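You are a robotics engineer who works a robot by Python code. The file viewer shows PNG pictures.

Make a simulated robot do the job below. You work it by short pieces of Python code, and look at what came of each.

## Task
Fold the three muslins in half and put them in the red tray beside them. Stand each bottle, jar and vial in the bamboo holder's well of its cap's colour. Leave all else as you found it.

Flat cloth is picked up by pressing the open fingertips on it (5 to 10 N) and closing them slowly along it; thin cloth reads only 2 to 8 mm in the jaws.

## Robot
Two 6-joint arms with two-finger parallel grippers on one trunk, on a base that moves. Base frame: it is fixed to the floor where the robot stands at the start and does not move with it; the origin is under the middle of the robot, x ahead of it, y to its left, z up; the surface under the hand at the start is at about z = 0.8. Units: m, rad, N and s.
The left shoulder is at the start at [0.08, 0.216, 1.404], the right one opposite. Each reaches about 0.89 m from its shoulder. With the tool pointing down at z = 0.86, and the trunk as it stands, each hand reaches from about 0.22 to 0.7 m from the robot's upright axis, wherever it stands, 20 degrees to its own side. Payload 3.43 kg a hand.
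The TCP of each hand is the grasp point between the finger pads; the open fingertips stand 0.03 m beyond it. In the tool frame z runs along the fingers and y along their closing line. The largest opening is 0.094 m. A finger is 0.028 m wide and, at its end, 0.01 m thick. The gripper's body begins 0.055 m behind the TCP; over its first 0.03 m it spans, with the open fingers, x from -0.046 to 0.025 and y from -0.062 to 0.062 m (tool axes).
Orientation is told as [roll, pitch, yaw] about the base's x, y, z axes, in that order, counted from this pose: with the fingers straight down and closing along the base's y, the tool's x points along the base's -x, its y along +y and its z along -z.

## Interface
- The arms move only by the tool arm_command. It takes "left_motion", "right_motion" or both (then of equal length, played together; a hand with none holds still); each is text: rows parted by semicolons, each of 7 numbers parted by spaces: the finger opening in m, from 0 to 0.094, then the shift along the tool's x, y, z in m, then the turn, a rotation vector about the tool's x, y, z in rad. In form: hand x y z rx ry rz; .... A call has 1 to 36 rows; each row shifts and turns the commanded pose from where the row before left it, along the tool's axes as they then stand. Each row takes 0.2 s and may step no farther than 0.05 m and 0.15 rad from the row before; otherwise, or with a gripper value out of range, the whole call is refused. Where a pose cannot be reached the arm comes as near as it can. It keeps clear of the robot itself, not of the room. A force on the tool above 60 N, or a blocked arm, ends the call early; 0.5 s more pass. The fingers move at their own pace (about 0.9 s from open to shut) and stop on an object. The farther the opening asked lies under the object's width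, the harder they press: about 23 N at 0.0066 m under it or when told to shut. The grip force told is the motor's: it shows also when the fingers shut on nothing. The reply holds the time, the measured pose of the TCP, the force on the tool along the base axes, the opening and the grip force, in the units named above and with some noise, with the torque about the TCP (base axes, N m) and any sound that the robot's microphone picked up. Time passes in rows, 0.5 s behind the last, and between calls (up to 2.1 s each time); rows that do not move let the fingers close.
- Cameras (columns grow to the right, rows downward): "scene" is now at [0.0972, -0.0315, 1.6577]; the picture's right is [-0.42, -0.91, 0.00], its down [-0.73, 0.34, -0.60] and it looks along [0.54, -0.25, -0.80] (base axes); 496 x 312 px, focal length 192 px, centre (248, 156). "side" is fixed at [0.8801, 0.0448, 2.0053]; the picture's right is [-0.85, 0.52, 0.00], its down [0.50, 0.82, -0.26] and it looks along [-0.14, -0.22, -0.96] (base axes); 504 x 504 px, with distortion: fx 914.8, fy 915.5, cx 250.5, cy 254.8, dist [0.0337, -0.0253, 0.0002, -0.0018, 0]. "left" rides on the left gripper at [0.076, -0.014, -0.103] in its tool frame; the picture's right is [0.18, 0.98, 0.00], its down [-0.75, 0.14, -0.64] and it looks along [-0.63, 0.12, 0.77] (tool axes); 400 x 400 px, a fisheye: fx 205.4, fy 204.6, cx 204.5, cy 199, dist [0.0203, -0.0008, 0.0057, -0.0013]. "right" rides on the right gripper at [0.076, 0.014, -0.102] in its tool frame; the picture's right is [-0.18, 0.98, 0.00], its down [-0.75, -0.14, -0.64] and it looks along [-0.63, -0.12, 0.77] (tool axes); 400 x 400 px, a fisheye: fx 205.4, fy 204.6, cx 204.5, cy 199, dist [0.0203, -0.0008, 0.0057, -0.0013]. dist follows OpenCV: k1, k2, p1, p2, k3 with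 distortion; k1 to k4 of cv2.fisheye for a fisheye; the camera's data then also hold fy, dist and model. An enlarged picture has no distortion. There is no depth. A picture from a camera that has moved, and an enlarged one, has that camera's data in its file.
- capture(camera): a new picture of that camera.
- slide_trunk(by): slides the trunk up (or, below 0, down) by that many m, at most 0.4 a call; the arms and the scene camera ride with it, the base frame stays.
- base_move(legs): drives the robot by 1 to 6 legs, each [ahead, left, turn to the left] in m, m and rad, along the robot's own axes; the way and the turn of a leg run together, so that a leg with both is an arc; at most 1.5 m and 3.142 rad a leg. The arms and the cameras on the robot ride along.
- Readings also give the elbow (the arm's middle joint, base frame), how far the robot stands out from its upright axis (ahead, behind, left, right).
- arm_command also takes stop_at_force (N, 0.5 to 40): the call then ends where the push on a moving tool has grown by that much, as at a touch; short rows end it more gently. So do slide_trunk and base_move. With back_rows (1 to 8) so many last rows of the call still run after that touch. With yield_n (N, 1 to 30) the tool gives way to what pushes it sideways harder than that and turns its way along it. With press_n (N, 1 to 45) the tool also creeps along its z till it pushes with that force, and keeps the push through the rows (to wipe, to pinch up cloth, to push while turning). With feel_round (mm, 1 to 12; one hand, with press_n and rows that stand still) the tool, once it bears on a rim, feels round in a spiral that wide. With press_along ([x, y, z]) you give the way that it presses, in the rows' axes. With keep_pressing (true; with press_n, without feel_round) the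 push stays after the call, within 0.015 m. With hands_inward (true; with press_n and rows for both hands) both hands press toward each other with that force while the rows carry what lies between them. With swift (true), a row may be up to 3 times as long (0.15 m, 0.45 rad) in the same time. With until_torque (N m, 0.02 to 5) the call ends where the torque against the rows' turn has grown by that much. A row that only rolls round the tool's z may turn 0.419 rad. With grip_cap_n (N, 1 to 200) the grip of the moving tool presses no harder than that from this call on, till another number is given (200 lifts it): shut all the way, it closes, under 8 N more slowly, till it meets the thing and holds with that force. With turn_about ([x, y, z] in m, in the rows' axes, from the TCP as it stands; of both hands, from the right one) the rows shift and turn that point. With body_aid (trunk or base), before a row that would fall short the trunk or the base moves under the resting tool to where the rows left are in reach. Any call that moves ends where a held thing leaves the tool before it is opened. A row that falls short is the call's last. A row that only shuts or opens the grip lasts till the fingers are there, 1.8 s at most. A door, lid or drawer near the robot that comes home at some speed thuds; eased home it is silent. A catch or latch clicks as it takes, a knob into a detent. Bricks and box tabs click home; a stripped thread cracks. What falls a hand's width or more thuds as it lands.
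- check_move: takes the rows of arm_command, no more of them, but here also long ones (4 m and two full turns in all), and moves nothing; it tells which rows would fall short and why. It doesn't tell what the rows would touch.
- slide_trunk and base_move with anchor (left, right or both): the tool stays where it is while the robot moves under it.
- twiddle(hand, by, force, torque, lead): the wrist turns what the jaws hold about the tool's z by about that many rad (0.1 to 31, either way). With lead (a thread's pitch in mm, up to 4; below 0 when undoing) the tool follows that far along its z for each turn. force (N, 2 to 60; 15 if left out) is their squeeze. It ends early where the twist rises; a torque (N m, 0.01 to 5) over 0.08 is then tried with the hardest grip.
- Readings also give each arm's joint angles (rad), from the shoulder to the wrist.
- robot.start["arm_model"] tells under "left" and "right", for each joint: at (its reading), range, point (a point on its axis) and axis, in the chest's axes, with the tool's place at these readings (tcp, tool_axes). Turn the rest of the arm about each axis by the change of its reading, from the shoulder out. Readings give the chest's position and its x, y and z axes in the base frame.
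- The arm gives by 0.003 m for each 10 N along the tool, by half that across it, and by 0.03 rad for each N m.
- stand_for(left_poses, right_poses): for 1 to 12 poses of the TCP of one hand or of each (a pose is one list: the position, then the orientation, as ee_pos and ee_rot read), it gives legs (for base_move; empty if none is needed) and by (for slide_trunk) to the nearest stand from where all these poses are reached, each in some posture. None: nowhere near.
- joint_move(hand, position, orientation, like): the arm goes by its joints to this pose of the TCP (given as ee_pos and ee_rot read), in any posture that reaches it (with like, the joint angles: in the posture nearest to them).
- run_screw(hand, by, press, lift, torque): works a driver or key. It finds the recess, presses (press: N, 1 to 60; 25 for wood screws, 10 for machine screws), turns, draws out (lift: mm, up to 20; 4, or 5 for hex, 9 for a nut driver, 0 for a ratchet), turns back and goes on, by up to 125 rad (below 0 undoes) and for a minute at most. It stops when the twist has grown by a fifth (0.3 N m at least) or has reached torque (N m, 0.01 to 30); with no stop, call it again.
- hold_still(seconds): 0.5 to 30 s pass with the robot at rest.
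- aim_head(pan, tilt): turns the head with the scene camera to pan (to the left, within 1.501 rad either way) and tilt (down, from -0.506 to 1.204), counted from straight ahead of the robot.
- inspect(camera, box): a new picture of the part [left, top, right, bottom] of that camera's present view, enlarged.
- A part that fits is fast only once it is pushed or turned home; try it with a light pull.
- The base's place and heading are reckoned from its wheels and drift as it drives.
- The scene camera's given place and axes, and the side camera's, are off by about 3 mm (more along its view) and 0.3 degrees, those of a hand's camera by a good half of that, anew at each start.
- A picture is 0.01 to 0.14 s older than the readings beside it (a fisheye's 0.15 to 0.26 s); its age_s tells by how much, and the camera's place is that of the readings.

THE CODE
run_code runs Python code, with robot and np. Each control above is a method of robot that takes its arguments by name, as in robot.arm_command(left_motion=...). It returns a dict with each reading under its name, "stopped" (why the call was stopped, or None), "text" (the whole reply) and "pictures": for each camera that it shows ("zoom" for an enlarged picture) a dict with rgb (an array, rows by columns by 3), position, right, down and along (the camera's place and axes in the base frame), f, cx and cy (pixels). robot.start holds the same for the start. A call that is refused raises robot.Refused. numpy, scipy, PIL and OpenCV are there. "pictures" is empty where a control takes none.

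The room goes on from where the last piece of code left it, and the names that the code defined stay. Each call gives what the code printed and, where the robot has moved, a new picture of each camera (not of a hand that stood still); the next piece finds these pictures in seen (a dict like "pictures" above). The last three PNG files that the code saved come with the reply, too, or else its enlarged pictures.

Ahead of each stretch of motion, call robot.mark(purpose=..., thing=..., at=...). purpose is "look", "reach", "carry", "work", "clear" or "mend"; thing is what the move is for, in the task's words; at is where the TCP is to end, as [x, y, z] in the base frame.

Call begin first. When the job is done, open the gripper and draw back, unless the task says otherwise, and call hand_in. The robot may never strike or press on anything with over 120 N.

Request:
begin()

```text
The code runs in /workdir/runs/start0.
time_s: 0.0
left_ee_pos: [0.4924, 0.0308, 0.9623]
left_ee_rot: [0.0, 0.0, 0.0]
left_force: [0.0, 0.0, 0.0]
left_wrist_torque: [0.0, 0.0, 0.0]
left_finger_gap: 0.094
left_grip_force: 0.1
left_joint angles: [-0.421, 0.314, 0.0, 1.681, 0.0, -1.995, 0.421]
left_elbow: [0.214, 0.155, 1.071]
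right_ee_pos: [0.4619, -0.4402, 0.9554]
right_ee_rot: [0.0, 0.0, 0.0]
right_force: [0.0, 0.0, 0.0]
right_wrist_torque: [0.0, 0.0, 0.0]
right_finger_gap: 0.094
right_grip_force: 0.0
right_joint angles: [0.532, 0.284, 0.0, 1.702, 0.0, -1.986, -0.531]
right_elbow: [0.198, -0.285, 1.067]
trunk travel left (down, up): [-0.735, 0.105]
robot x, y, heading: [-0.003, 0.0003, -0.002]
stands out: [0.54, 0.33, 0.31, 0.5]
chest position: [0.0003, -0.0001, 1.4039]
chest axes: [[1.0, 0.0, -0.0002], [0.0, 1.0, 0.0001], [0.0002, -0.0001, 1.0]]
head pan, tilt: [-0.44, 0.93]
at 0 s; pictures: scene, right, left, side
```

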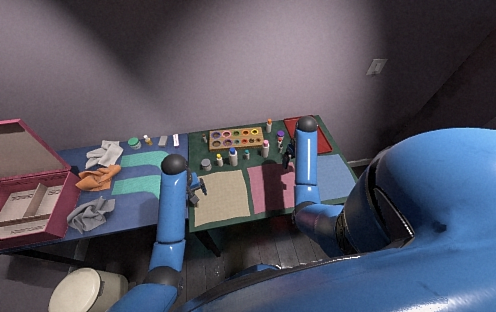

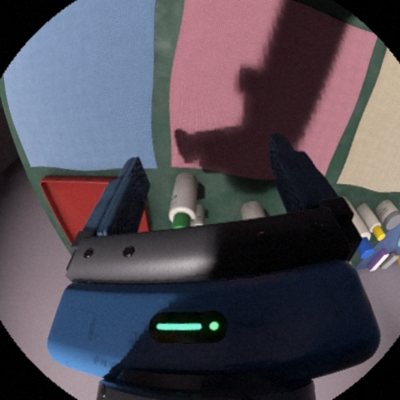

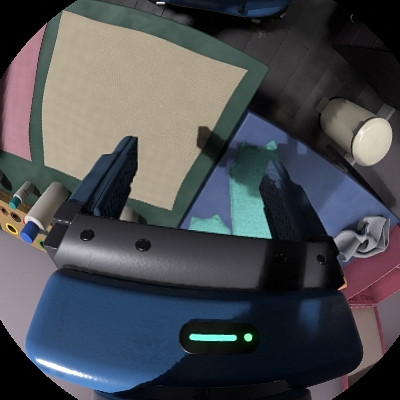

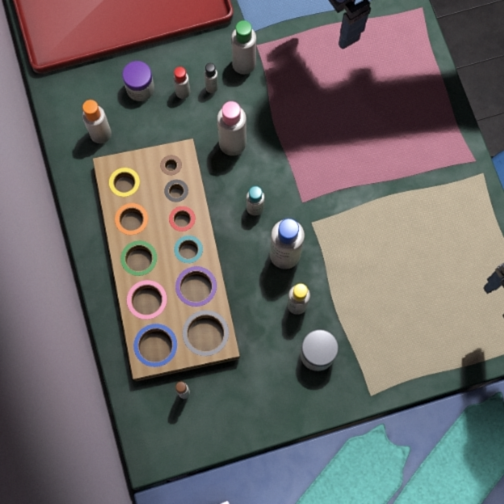

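```python
import cv2, json
from PIL import Image
print(robot.start.keys())
for k,p in robot.start['pictures'].items():
    print(k,{a:(b if a!='rgb' else b.shape) for a,b in p.items()})
print(robot.start['arm_model'])
def save(img,name,s=1):
    im=Image.fromarray(np.asarray(img).astype(np.uint8))
    if s!=1: im=im.resize((int(im.width*s),int(im.height*s)),Image.BICUBIC)
    im.save(name)
z=robot.inspect(camera='scene',box=[180,100,370,240])
print(z['text'])
zs=z['pictures']['zoom']
print({a:(b if a!='rgb' else b.shape) for a,b in zs.items()})
save(zs['rgb'],'a.png')
save(robot.start['pictures']['side']['rgb'],'b.png',2)
```

```text
dict_keys(['stopped', 'text', 'time_s', 'left_ee_pos', 'left_ee_rot', 'left_force', 'left_wrist_torque', 'left_finger_gap', 'left_grip_force', 'left_joint angles', 'left_elbow', 'right_ee_pos', 'right_ee_rot', 'right_force', 'right_wrist_torque', 'right_finger_gap', 'right_grip_force', 'right_joint angles', 'right_elbow', 'trunk travel left (down, up)', 'robot x, y, heading', 'stands out', 'chest position', 'chest axes', 'head pan, tilt', 'pictures', 'arm_model'])
scene {'position': array([ 0.0972, -0.0315,  1.6577]), 'right': array([-0.425 , -0.9052,  0.    ]), 'down': array([-0.7262,  0.341 , -0.597 ]), 'along': array([ 0.5404, -0.2538, -0.8022]), 'f': 191.8, 'cx': 248.0, 'cy': 156.0, 'age_s': 0.022, 'rgb': (312, 496, 3)}
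right {'position': array([ 0.3861, -0.426 ,  1.0596]), 'right': array([1.849e-01, 9.828e-01, 3.000e-04]), 'down': array([ 0.7541, -0.1421,  0.6413]), 'along': array([ 0.6303, -0.1183, -0.7673]), 'f': 205.4, 'cx': 204.5, 'cy': 199.0, 'fy': 204.6, 'dist': array([ 0.0203, -0.0008,  0.0057, -0.0013]), 'model': 'fisheye', 'age_s': 0.182, 'rgb': (400, 400, 3)}
left {'position': array([0.4165, 0.0166, 1.0656]), 'right': array([-0.1832,  0.983 ,  0.001 ]), 'down': array([0.7541, 0.1399, 0.6416]), 'along': array([ 0.6306,  0.1182, -0.7671]), 'f': 205.4, 'cx': 204.5, 'cy': 199.0, 'fy': 204.6, 'dist': array([ 0.0203, -0.0008,  0.0057, -0.0013]), 'model': 'fisheye', 'age_s': 0.236, 'rgb': (400, 400, 3)}
side {'position': array([0.8801, 0.0448, 2.0053]), 'right': array([-0.8531,  0.5218,  0.    ]), 'down': array([ 0.5035,  0.8232, -0.2622]), 'along': array([-0.1368, -0.2236, -0.965 ]), 'f': 914.8, 'cx': 250.5, 'cy': 254.8, 'fy': 915.5, 'dist': array([ 0.0337, -0.0253,  0.0002, -0.0018,  0.    ]), 'model': 'radial', 'age_s': 0.025, 'rgb': (504, 504, 3)}
{'left': {'at': [-0.42132, 0.31381, 0.0, 1.6811, -0.00017, -1.99509, 0.42115], 'range': [[-1.8675, 1.8675], [-1.15192, 2.16421], [0.0, 0.0], [0.03491, 2.56563], [-2.86234, 2.86234], [-2.00713, 2.00713], [-3.00197, 3.00197]], 'point': [[0.0797, 0.2158, 0.1021], [0.0797, 0.2158, 0.0002], [0.1103, 0.202, -0.1032], [0.214, 0.1556, -0.3331], [0.3124, 0.1115, -0.325], [0.492, 0.031, -0.2361], [0.492, 0.031, -0.3061]], 'axis': [[-0.0002, 0.0001, 1.0], [-0.409, -0.9125, 0.0], [0.0, 0.0, 0.0], [-0.409, -0.9125, 0.0], [-0.8316, 0.3728, -0.4117], [-0.4089, -0.9126, -0.0002], [-0.0001, -0.0002, 1.0]], 'slides': [False, False, False, False, False, False, False], 'tcp': [0.492, 0.031, -0.4411], 'tool_axes': [[-1.0, 0.0002, -0.0001], [0.0002, 1.0, 0.0002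], [0.0001, 0.0002, -1.0]]}, 'right': {'at': [0.53145, 0.28466, 0.0, 1.70117, 0.0, -1.98584, -0.53145], 'range': [[-1.8675, 1.8675], [-1.15192, 2.16421], [0.0, 0.0], [0.03491, 2.56563], [-2.86234, 2.86234], [-2.00713, 2.00713], [-3.00197, 3.00197]], 'point': [[0.0797, -0.2155, 0.1021], [0.0797, -0.2155, 0.0002], [0.106, -0.231, -0.1041], [0.1981, -0.2851, -0.3372], [0.2912, -0.3398, -0.3301], [0.4615, -0.44, -0.2429], [0.4615, -0.44, -0.3129]], 'axis': [[0.0002, -0.0001, -1.0], [-0.5068, -0.8621, 0.0], [0.0, 0.0, 0.0], [-0.5068, -0.8621, 0.0], [0.7888, -0.4638, 0.4034], [-0.5068, -0.862, 0.0], [0.0001, -0.0001, -1.0]], 'slides': [False, False, False, False, False, False, False], 'tcp': [0.4615, -0.44, -0.4479], 'tool_axes': [[-1.0, 0.0001, -0.0001], [0.0001, 1.0, -0.0001], [0.0001, -0.0001, -1.0]]}}
2.23 times; it has an f, cx and cy of its own
{'position': array([ 0.0972, -0.0315,  1.6577]), 'right': array([-0.425 , -0.9052,  0.    ]), 'down': array([-0.7262,  0.341 , -0.597 ]), 'along': array([ 0.5404, -0.2538, -0.8022]), 'f': 427.5, 'cx': 187.8, 'cy': 124.8, 'age_s': 0.022, 'rgb': (312, 496, 3)}
at 0 s; pictures: a.png, b.png
```

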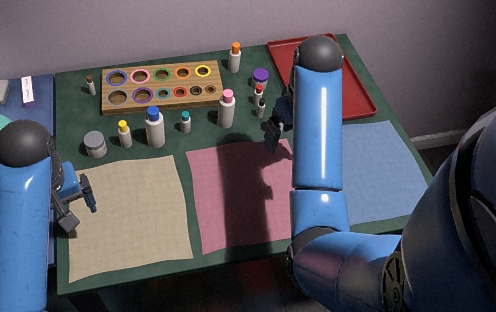

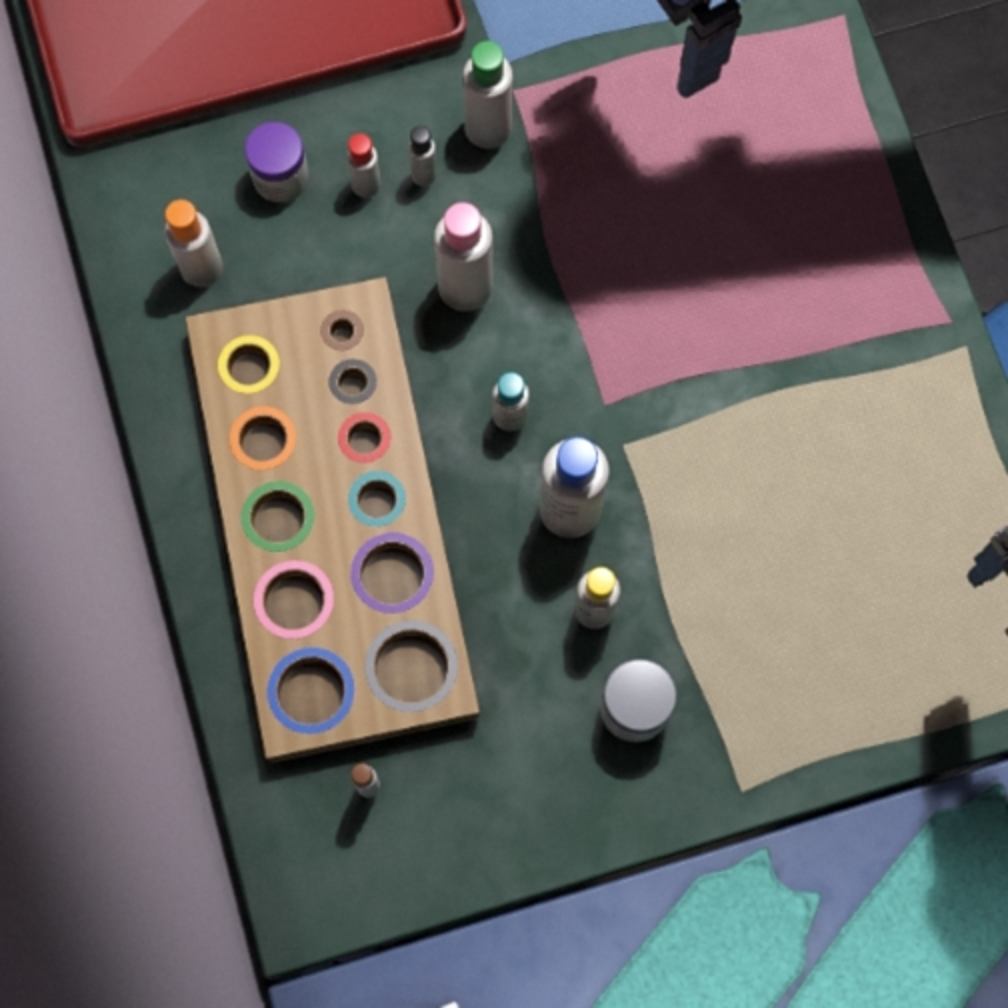

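```python
from scipy.spatial.transform import Rotation as Rot
from scipy.optimize import least_squares
def ray(p,u,v):
    m=p.get('model'); fy=p.get('fy',p['f'])
    if m is None or 'dist' not in p:
        x=(u-p['cx'])/p['f']; y=(v-p['cy'])/fy
    else:
        K=np.array([[p['f'],0,p['cx']],[0,fy,p['cy']],[0,0,1.]])
        pt=np.array([[[u,v]]],float)
        if m=='fisheye':
            xd=(u-p['cx'])/p['f']; yd=(v-p['cy'])/fy; td=np.hypot(xd,yd); k=p['dist']; t=td
            for _ in range(30): t=td/(1+k[0]*t**2+k[1]*t**4+k[2]*t**6+k[3]*t**8)
            s=np.sin(t)/max(td,1e-9)
            d=xd*s*np.array(p['right'])+yd*s*np.array(p['down'])+np.cos(t)*np.array(p['along'])
            return d/np.linalg.norm(d)
        x,y=cv2.undistortPoints(pt,K,np.array(p['dist']))[0,0]
    d=x*np.array(p['right'])+y*np.array(p['down'])+np.array(p['along'])
    return d/np.linalg.norm(d)
def onz(p,u,v,z):
    d=ray(p,u,v); o=np.array(p['position']); return o+d*(z-o[2])/d[2]
def proj(p,P):
    P=np.atleast_2d(np.array(P,float))-np.array(p['position'])
    X=P@np.array(p['right']);Y=P@np.array(p['down']);Z=P@np.array(p['along'])
    m=p.get('model'); fy=p.get('fy',p['f'])
    if m=='fisheye':
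        r=np.hypot(X,Y); t=np.arctan2(r,Z); k=p['dist']; td=t*(1+k[0]*t**2+k[1]*t**4+k[2]*t**6+k[3]*t**8)
        x=X/np.maximum(r,1e-9)*td;y=Y/np.maximum(r,1e-9)*td
    else:
        x=X/Z;y=Y/Z
        if m=='radial':
            k1,k2,p1,p2,k3=p['dist'];r2=x*x+y*y;s=1+k1*r2+k2*r2**2+k3*r2**3
            x,y=x*s+2*p1*x*y+p2*(r2+2*x*x),y*s+p1*(r2+2*y*y)+2*p2*x*y
    return np.stack([x*p['f']+p['cx'],y*fy+p['cy']],-1)
def tri(obs):
    A=np.zeros((3,3));b=np.zeros(3)
    for p,u,v in obs:
        d=ray(p,u,v);M=np.eye(3)-np.outer(d,d);A+=M;b+=M@np.array(p['position'])
    X=np.linalg.solve(A,b)
    e=[np.linalg.norm(np.cross(X-np.array(p['position']),ray(p,u,v))) for p,u,v in obs]
    return X,e
def zoom(cam,box):
    return robot.inspect(camera=cam,box=list(box))['pictures']['zoom']
def ortho(p,x0,x1,y0,y1,z,res=0.001):
    # image up = +x, left = +y
    xs=np.arange(x1,x0,-res);ys=np.arange(y1,y0,-res)
    X,Y=np.meshgrid(xs,ys,indexing='ij')
    uv=proj(p,np.stack([X.ravel(),Y.ravel(),np.full(X.size,z)],-1)).astype(np.float32)
    return cv2.remap(np.ascontiguousarray(p['rgb']),uv[:,0].reshape(X.shape),uv[:,1].reshape(X.shape),cv2.INTER_CUBIC)
S0=robot.start['pictures']
zs1=zoom('scene',[195,120,278,172])
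zs2=zoom('scene',[245,112,328,164])
zd1=zoom('side',[80,130,260,400])
for z in (zs1,zs2,zd1): print(z['rgb'].shape,z['f'],z['cx'],z['cy'],z['along'])
save(zs1['rgb'],'a.png',2);save(zs2['rgb'],'b.png',2);save(zd1['rgb'],'c.png',2)
```

```text
(312, 496, 3) 1146.3 316.7 215.8 [ 0.5404 -0.2538 -0.8022]
(312, 496, 3) 1146.3 17.9 263.6 [ 0.5404 -0.2538 -0.8022]
(504, 504, 3) 1710.1 402.1 232.9 [-0.1368 -0.2236 -0.965 ]
at 0 s; pictures: a.png, b.png, c.png
```

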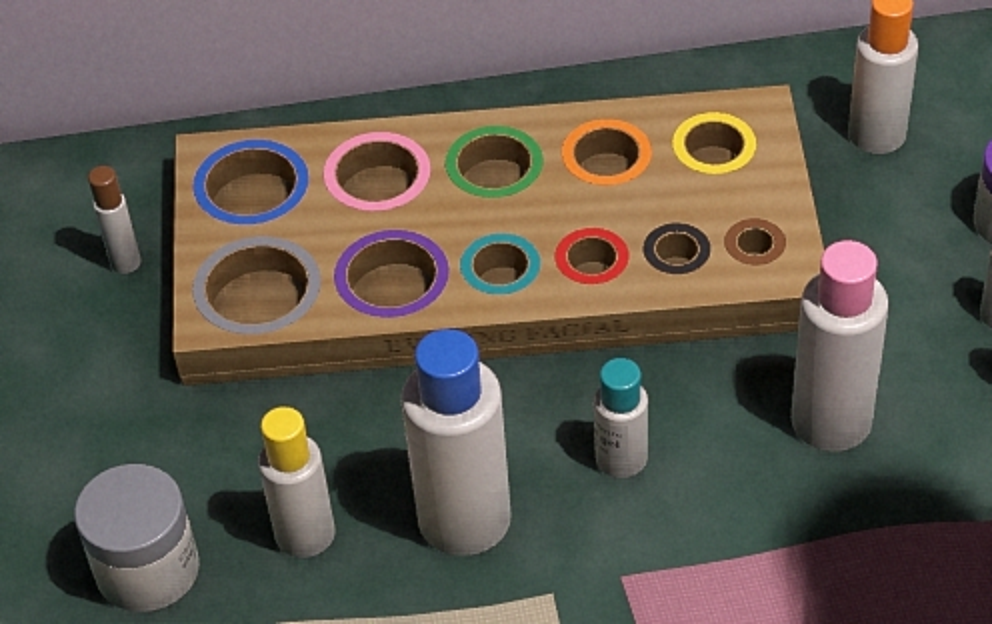

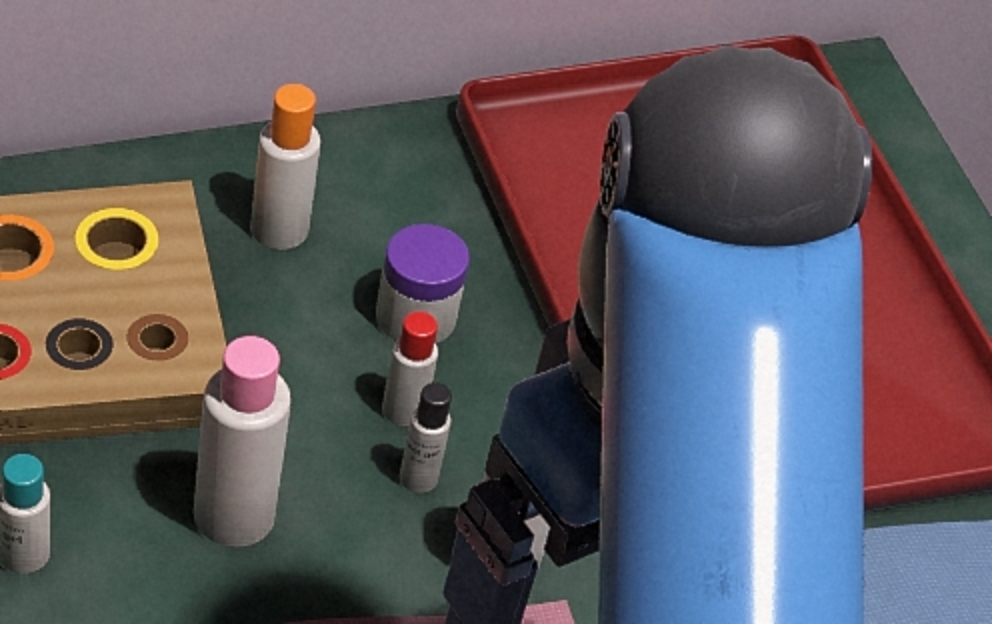

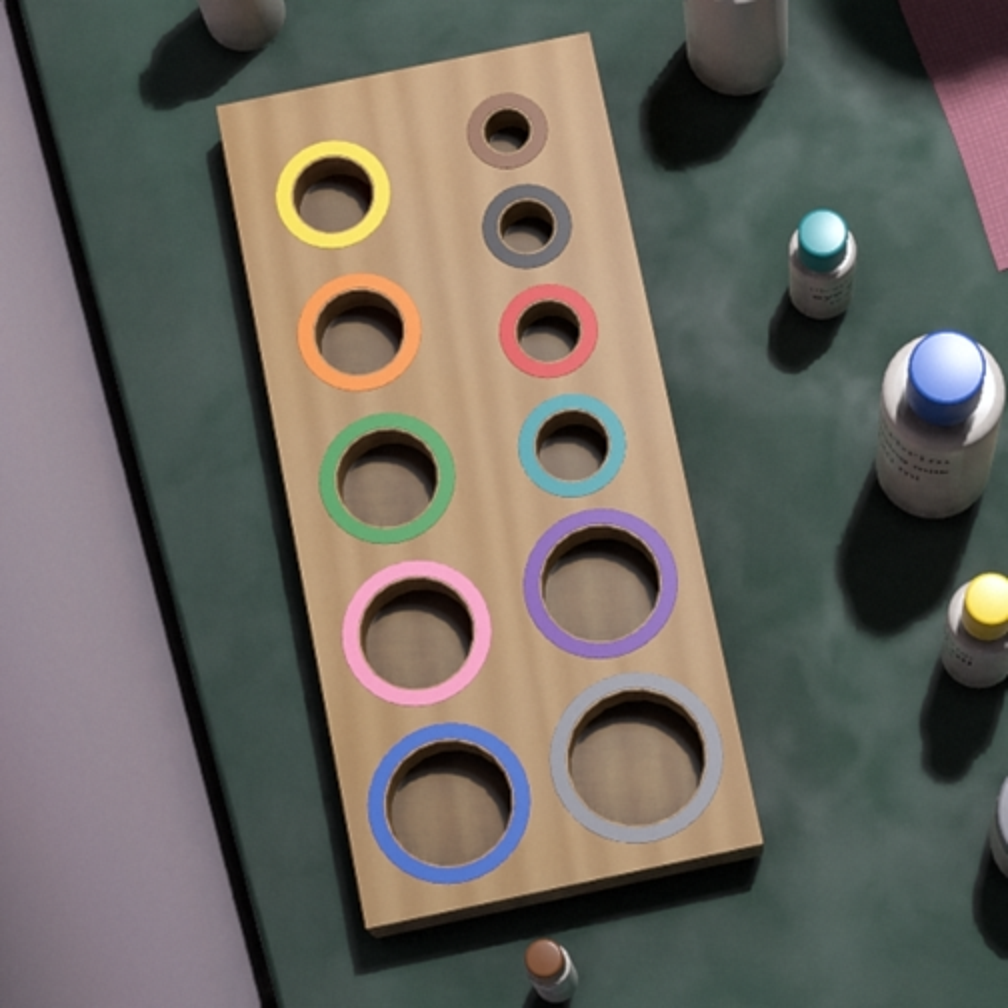

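```python
ws={'blue':((251,181),(449,803)),'pink':((377,171),(417,633)),'green':((494,162),(387,478)),'orange':((607,152),(359,332)),'yellow':((714,143),(333,194)),
'grey':((257,284),(637,757)),'purple':((391,273),(601,583)),'teal':((500,264),(572,445)),'red':((591,255),(548,330)),'black':((677,248),(527,226)),'brown':((755,242),(507,130))}
for k,(a,b) in ws.items():
    X,e=tri([(zs1,a[0]/2,a[1]/2),(zd1,b[0]/2,b[1]/2)]);print(k,X.round(4),np.round(e,4))
for a,b in [((176,134),(365,928)),((790,85),(217,106)),((173,351),(763,843))]:
    X,e=tri([(zs1,a[0]/2,a[1]/2),(zd1,b[0]/2,b[1]/2)]);print(X.round(4),np.round(e,4))
zd2=zoom('side',[70,0,270,200]);zd3=zoom('side',[160,175,390,405])
zs3=zoom('scene',[180,140,310,235])
save(zd2['rgb'],'a.png',2);save(zd3['rgb'],'b.png',2);save(zs3['rgb'],'c.png',2)
```

```text
blue [ 0.8818 -0.1905  0.8205] [0.0002 0.0002]
pink [ 0.8612 -0.2492  0.8209] [0.0003 0.0003]
green [ 0.8421 -0.3042  0.8208] [0.0004 0.0004]
orange [ 0.8237 -0.3574  0.8215] [0.0008 0.0008]
yellow [ 0.8058 -0.4082  0.8224] [0.0007 0.0007]
grey [ 0.8174 -0.1705  0.8203] [0.0004 0.0004]
purple [ 0.7963 -0.231   0.8206] [0.0004 0.0004]
teal [ 0.7793 -0.2804  0.8206] [0.0005 0.0005]
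red [ 0.7649 -0.322   0.8219] [0.0006 0.0006]
black [ 0.7513 -0.3609  0.8218] [0.0011 0.0011]
brown [ 0.7387 -0.3969  0.8218] [0.0009 0.0009]
[ 0.9284 -0.1674  0.8205] [0.0002 0.0002]
[ 0.8253 -0.4608  0.8228] [0.0012 0.0012]
[ 0.7954 -0.1213  0.8201] [0.0002 0.0002]
at 0 s; pictures: a.png, b.png, c.png
```

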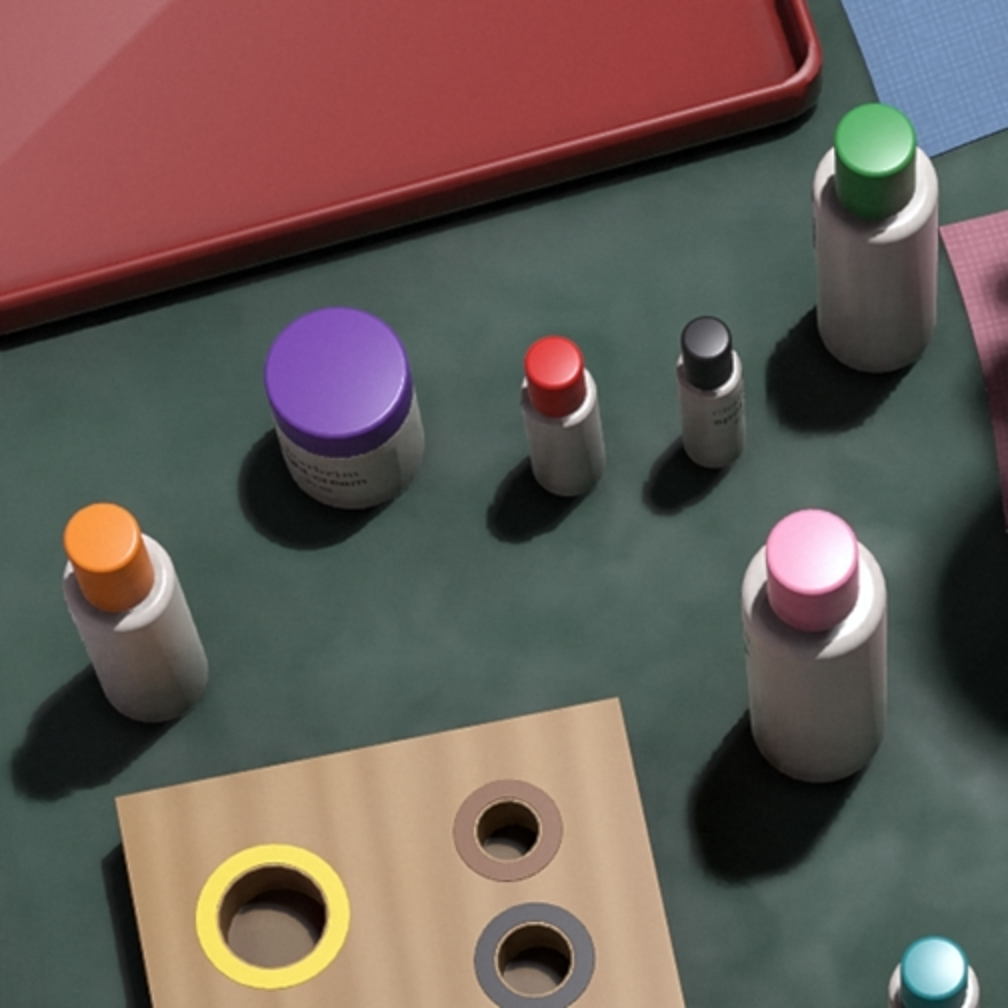

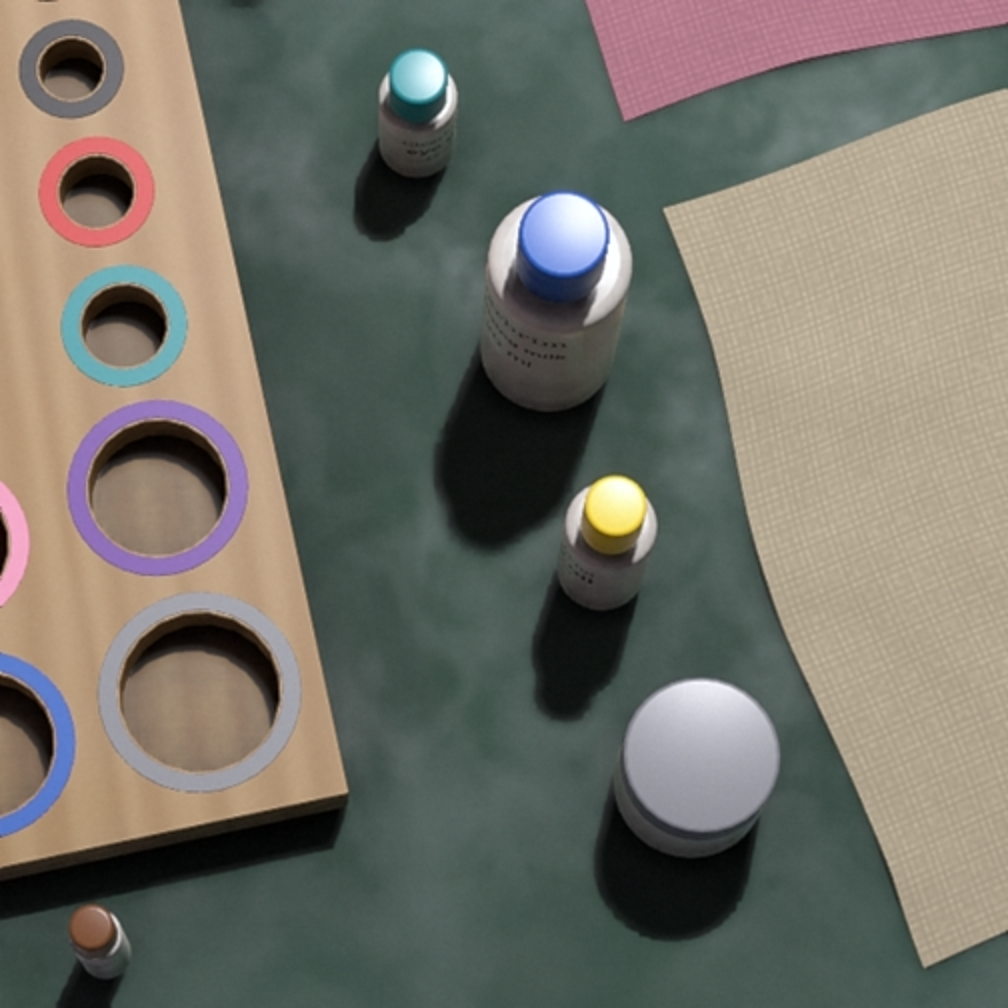

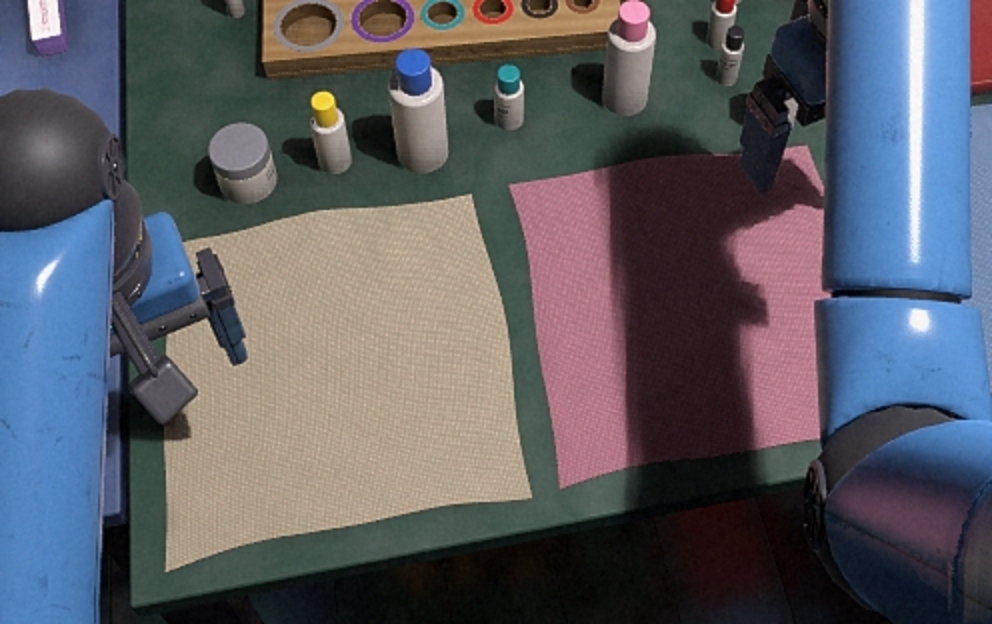

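```python
def T(*obs):
    X,e=tri([(p,u/2,v/2) for p,u,v in obs]);return X.round(4),np.round(e,4)
sd=S0['side']
caps={'blue':[(zs1,447,353),(zd3,564,236)],'yellow':[(zs1,283,424),(zd3,615,505)],'teal':[(zs1,621,374),(zd3,419,77)],'grey':[(zs1,129,508),(zd3,700,755)],
'brown':[(zs1,103,175),(zd3,93,927)],'pink':[(zs1,849,261),(zd2,812,551)],'orange':[(zs2,294,98),(zd2,102,537)],'purple':[(zs2,427,254),(zd2,337,373)],
'red':[(zs2,420,325),(zd2,554,362)],'black':[(zs2,436,393),(zd2,706,339)]}
for k,o in caps.items(): print(k,*T(*o))
print('beige far right',T((zs3,472,194),(zd3,664,208)))
print('pink far left',T((zs3,510,184),(zd3,625,121)))
print('pink far right',T((zs3,808,146),(zd2,940,227)))
print('pink near left',T((zs3,560,489),(sd,951,322)))
print('beige near right',T((zs3,532,499),(sd,967,347)))
o1=ortho(zs,0.0,1.05,-1.0,0.25,0.795,0.0012)
o2=ortho(sd,0.0,1.05,-1.0,0.25,0.795,0.0012)
save(o1,'a.png');save(o2,'b.png')
save(ortho(S0['right'],0.0,1.05,-1.0,0.25,0.795,0.0012),'c.png')
```

```text
blue [ 0.6673 -0.2128  0.9145] [0.0011 0.0011]
yellow [ 0.6904 -0.1448  0.8765] [0.0005 0.0005]
teal [ 0.6669 -0.2917  0.8579] [0.0013 0.0013]
grey [ 0.7032 -0.0741  0.8405] [0.0004 0.0004]
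brown [ 0.8803 -0.121   0.8578] [0.0003 0.0003]
pink [ 0.6441 -0.3896  0.9099] [0.0013 0.0013]
orange [ 0.7964 -0.4976  0.8893] [0.0008 0.0008]
purple [ 0.714  -0.5295  0.8439] [0.0014 0.0014]
red [ 0.6644 -0.4935  0.86  ] [0.0013 0.0013]
black [ 0.6256 -0.4783  0.8602] [0.0018 0.0018]
beige far right (array([ 0.612 , -0.2326,  0.7947]), array([0.0014, 0.0014]))
pink far left (array([ 0.6072, -0.2639,  0.7954]), array([0.002, 0.002]))
pink far right (array([ 0.5353, -0.5032,  0.7964]), array([0.0024, 0.0024]))
pink near left (array([ 0.3649, -0.1895,  0.7911]), array([0.0019, 0.0019]))
beige near right (array([ 0.3665, -0.1684,  0.7921]), array([0.0021, 0.0021]))
at 0 s; pictures: a.png, b.png, c.png
```

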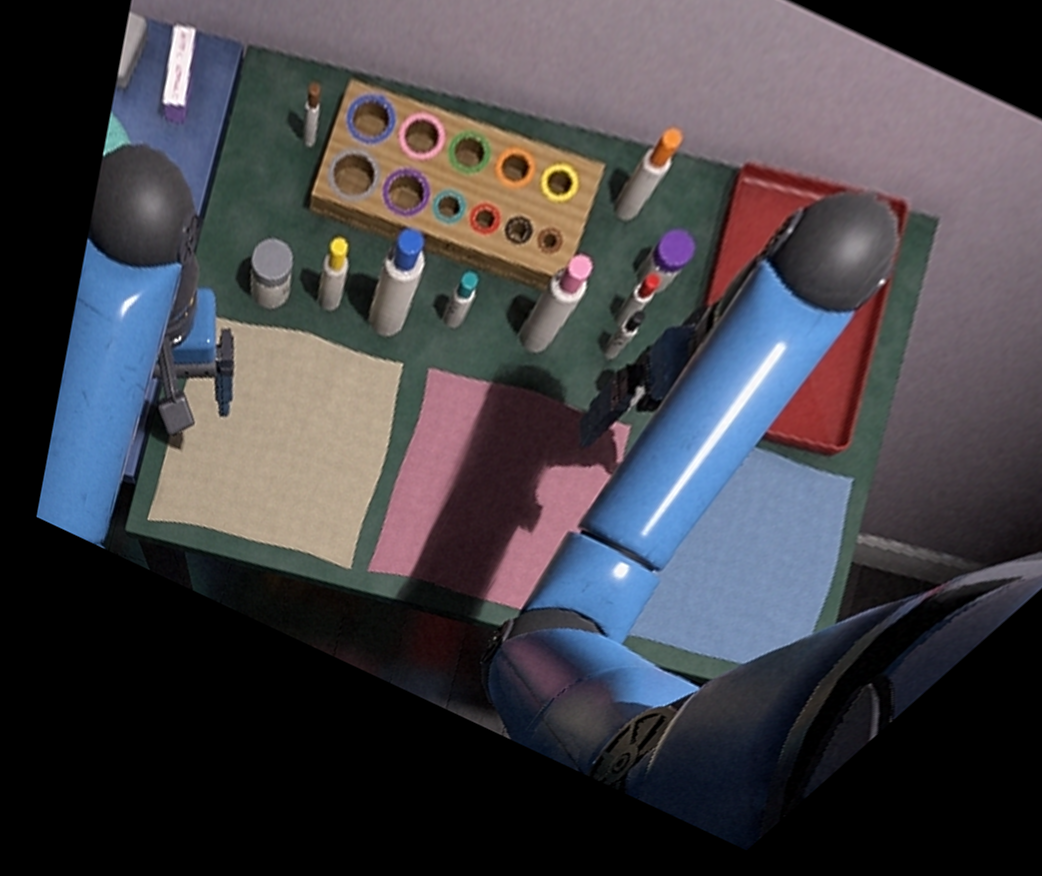

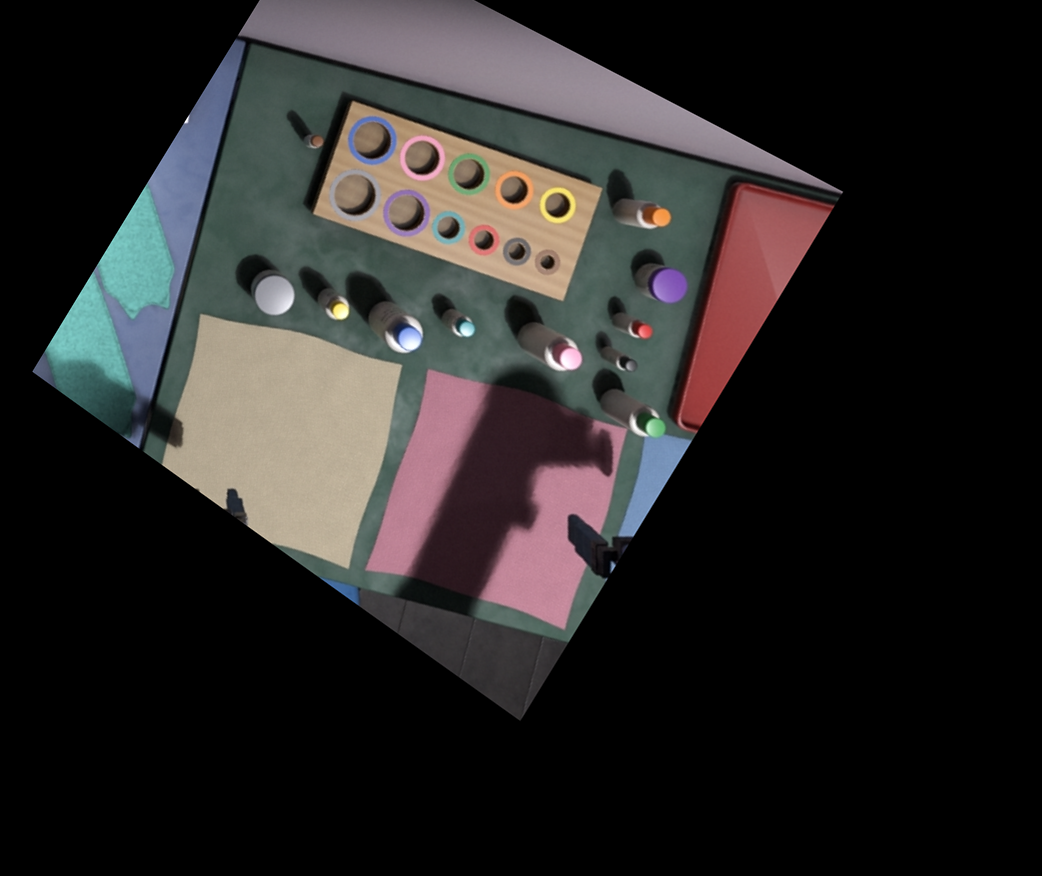

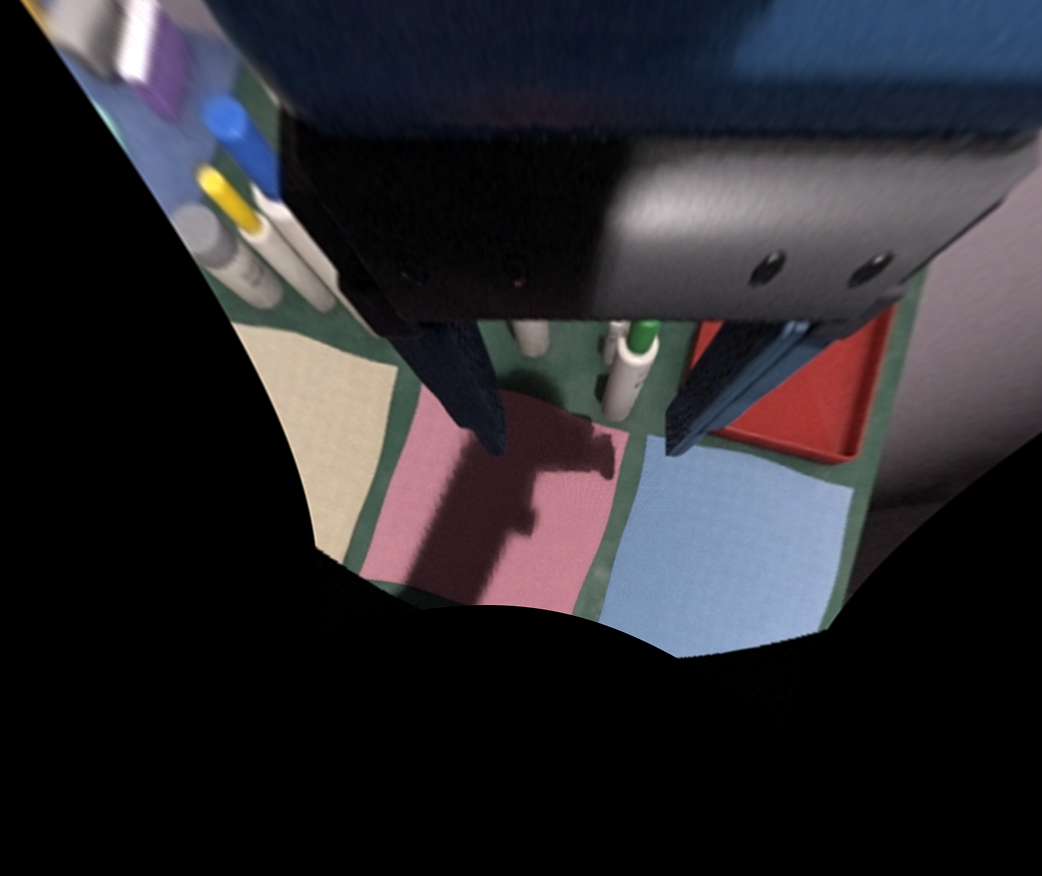

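```python
zs4=zoom('scene',[270,105,390,215])
zs5=zoom('scene',[170,200,330,300])
zl1=zoom('left',[0,0,400,230])
save(zs4['rgb'],'a.png',2)
g=(255*(zs5['rgb']/255.)**0.5);save(g,'b.png',2)
g=(255*(S0['left']['rgb']/255.)**0.6);save(g,'c.png',2.5)
print(zl1['along'],zl1['f'])
```

```text
[ 0.6306  0.1182 -0.7671] 93.3
at 0 s; pictures: a.png, b.png, c.png
```

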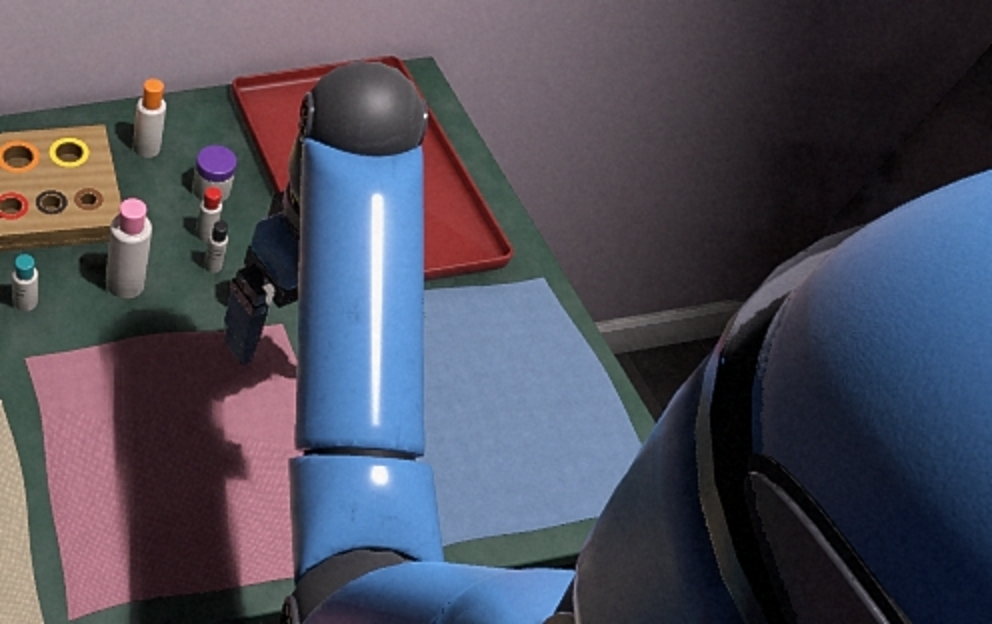

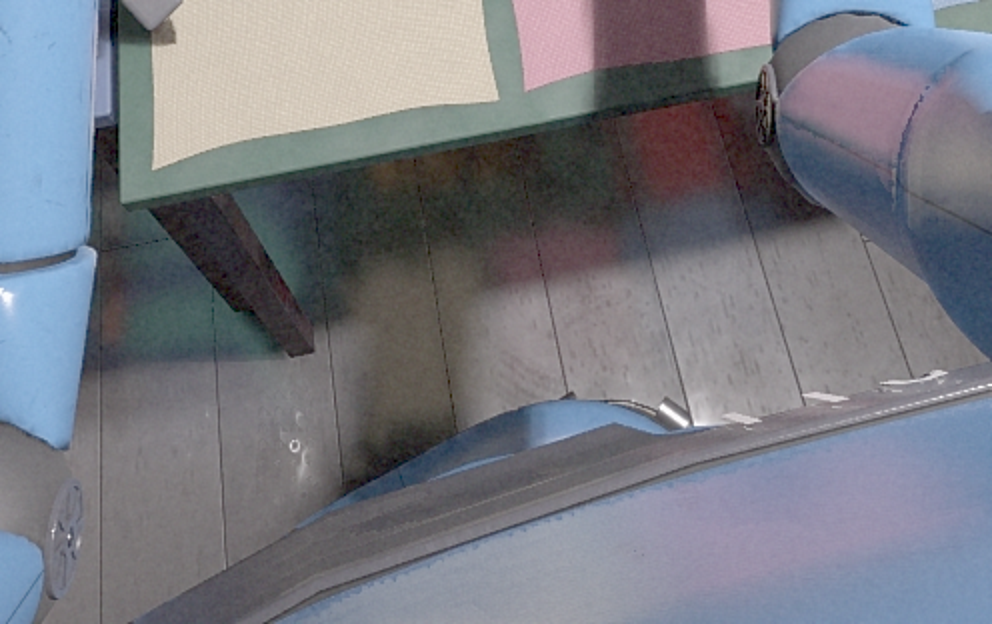

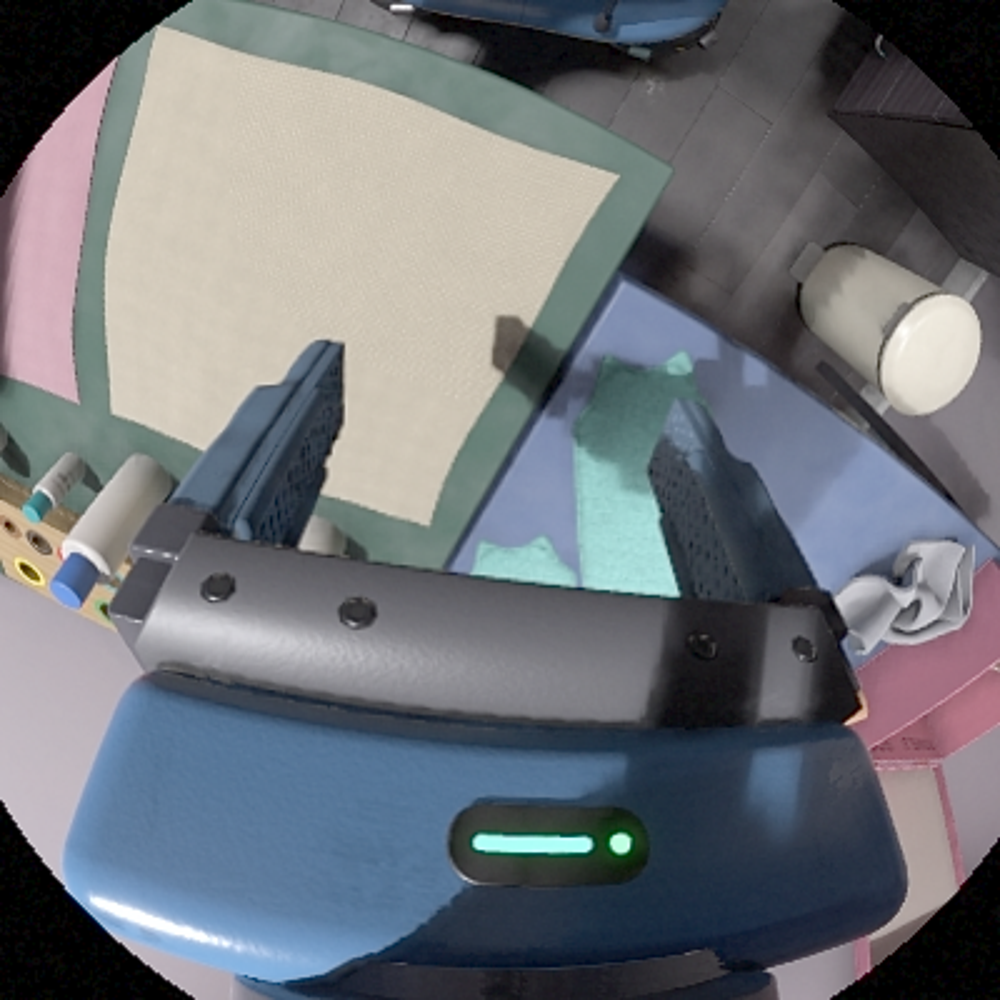

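```python
L0=S0['left'];R0=S0['right']
zt=0.795
pA=onz(zs5,121/2,204/2,zt);pB=onz(zs5,760/2,76/2,zt);pC=onz(zs4,432/2,57/2,zt);pD=onz(zs4,640/2,405/2,zt)
print('front left',pA,'front',pB,'far right',pC,'right edge',pD)
print('angle front',np.degrees(np.arctan2(*(pA-pB)[[0,1]])), 'right edge',np.degrees(np.arctan2(*(pC-pD)[[1,0]])))
fa=onz(sd,135,490,zt);fb=onz(sd,36,120,zt);print('far edge',fa,fb,np.degrees(np.arctan2(*(fa-fb)[[0,1]])))
TH=np.radians(-14.3)
Uv=np.array([np.cos(TH),np.sin(TH),0]);Vv=np.array([-np.sin(TH),np.cos(TH),0])
def uv(P): P=np.array(P);return np.array([P@Uv,P@Vv,P[2]]).round(4)
def xy(u,v,z=0): return u*Uv+v*Vv+np.array([0,0,z])
for n,P in [('fl',pA),('f',pB),('far r',pC),('r',pD),('far',fa),('far',fb)]: print(n,uv(P))
print('leg foot',uv(onz(zs5,290/2,356/2,0)),uv(onz(zs5,314/2,352/2,0)))
print('baseboard',uv(onz(zs4,620/2,352/2,0)),uv(onz(zs4,715/2,337/2,0)))
for z in (0.1,0.2,0.3):
    print('base',z,onz(L0,650/2.5,52/2.5,z).round(3),onz(L0,722/2.5,5/2.5,z).round(3),onz(L0,400/2.5,12/2.5,z).round(3),onz(zs5,570/2,398/2,z).round(3),onz(zs5,675/2,410/2,z).round(3),onz(zs5,345/2,495/2,z).round(3))
print('tray',[uv(onz(zs4,a/2,b/2,0.815)) for a,b in [(230,78),(398,55),(515,258)]],uv(onz(zd2,822/2,78/2,0.815)))
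def orthoT(p,u0,u1,v0,v1,z,res=0.001):
    us=np.arange(u1,u0,-res);vs=np.arange(v1,v0,-res)
    U,V=np.meshgrid(us,vs,indexing='ij')
    P=U.reshape(-1,1)*Uv+V.reshape(-1,1)*Vv+np.array([0,0,z])
    q=proj(p,P).astype(np.float32)
    return cv2.remap(np.ascontiguousarray(p['rgb']),q[:,0].reshape(U.shape),q[:,1].reshape(U.shape),cv2.INTER_CUBIC)
def grid(img,u0,u1,v0,v1,res=0.001,step=0.1):
    img=img.copy()
    for u in np.arange(np.ceil(u0/step-1e-6)*step,u1,step):
        r=int(round((u1-u)/res));cv2.line(img,(0,r),(12,r),(255,255,0),1);cv2.putText(img,'%.2f'%u,(14,r+4),0,0.4,(255,255,0),1)
        for v in np.arange(np.ceil(v0/step-1e-6)*step,v1,step):
            c=int(round((v1-v)/res));cv2.drawMarker(img,(c,r),(255,255,0),cv2.MARKER_CROSS,7,1)
    for v in np.arange(np.ceil(v0/step-1e-6)*step,v1,step):
        c=int(round((v1-v)/res));cv2.putText(img,'%.2f'%v,(c-15,12),0,0.4,(255,255,0),1)
    return img
B=(0.3,1.05,-0.8,0.25)
save(grid(orthoT(zs,*B,zt),*B),'a.png');save(grid(orthoT(sd,*B,zt),*B),'b.png')
a=orthoT(R0,*B,zt);b=orthoT(L0,*B,zt);a[:,:350]=b[:,:350];save(grid(a,*B),'c.png')
```

```text
front left [0.4122851  0.09978637 0.795     ] front [ 0.3002977  -0.35380615  0.795     ] far right [ 0.78612997 -0.87585652  0.795     ] right edge [ 0.32177041 -0.75338466  0.795     ]
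angle front 13.868405565120357 right edge -14.774943251931234
far edge [ 0.99664633 -0.04711476  0.795     ] [ 0.86516983 -0.5643576   0.795     ] 14.26181550298946
fl [0.3749 0.1985 0.795 ]
f [ 0.3784 -0.2687  0.795 ]
far r [ 0.9781 -0.6545  0.795 ]
r [ 0.4979 -0.6506  0.795 ]
far [0.9774 0.2005 0.795 ]
far [ 0.9778 -0.3332  0.795 ]
leg foot [0.4013 0.1821 0.    ] [0.4002 0.1522 0.    ]
baseboard [ 0.9721 -1.2659  0.    ] [ 0.9696 -1.4542  0.    ]
base 0.1 [0.204 0.215 0.1  ] [0.071 0.316 0.1  ] [ 0.213 -0.207  0.1  ] [ 0.236 -0.206  0.1  ] [ 0.174 -0.31   0.1  ] [0.258 0.062 0.1  ]
base 0.2 [0.226 0.195 0.2  ] [0.107 0.285 0.2  ] [ 0.234 -0.184  0.2  ] [ 0.227 -0.195  0.2  ] [ 0.169 -0.292  0.2  ] [0.247 0.056 0.2  ]
base 0.3 [0.248 0.174 0.3  ] [0.143 0.254 0.3  ] [ 0.255 -0.161  0.3  ] [ 0.218 -0.184  0.3  ] [ 0.164 -0.274  0.3  ] [0.237 0.05  0.3  ]
tray [array([ 0.9677, -0.4014,  0.815 ]), array([ 0.9684, -0.6025,  0.815 ]), array([ 0.6659, -0.6011,  0.815 ])] [ 0.6644 -0.3985  0.815 ]
at 0 s; pictures: a.png, b.png, c.png
```

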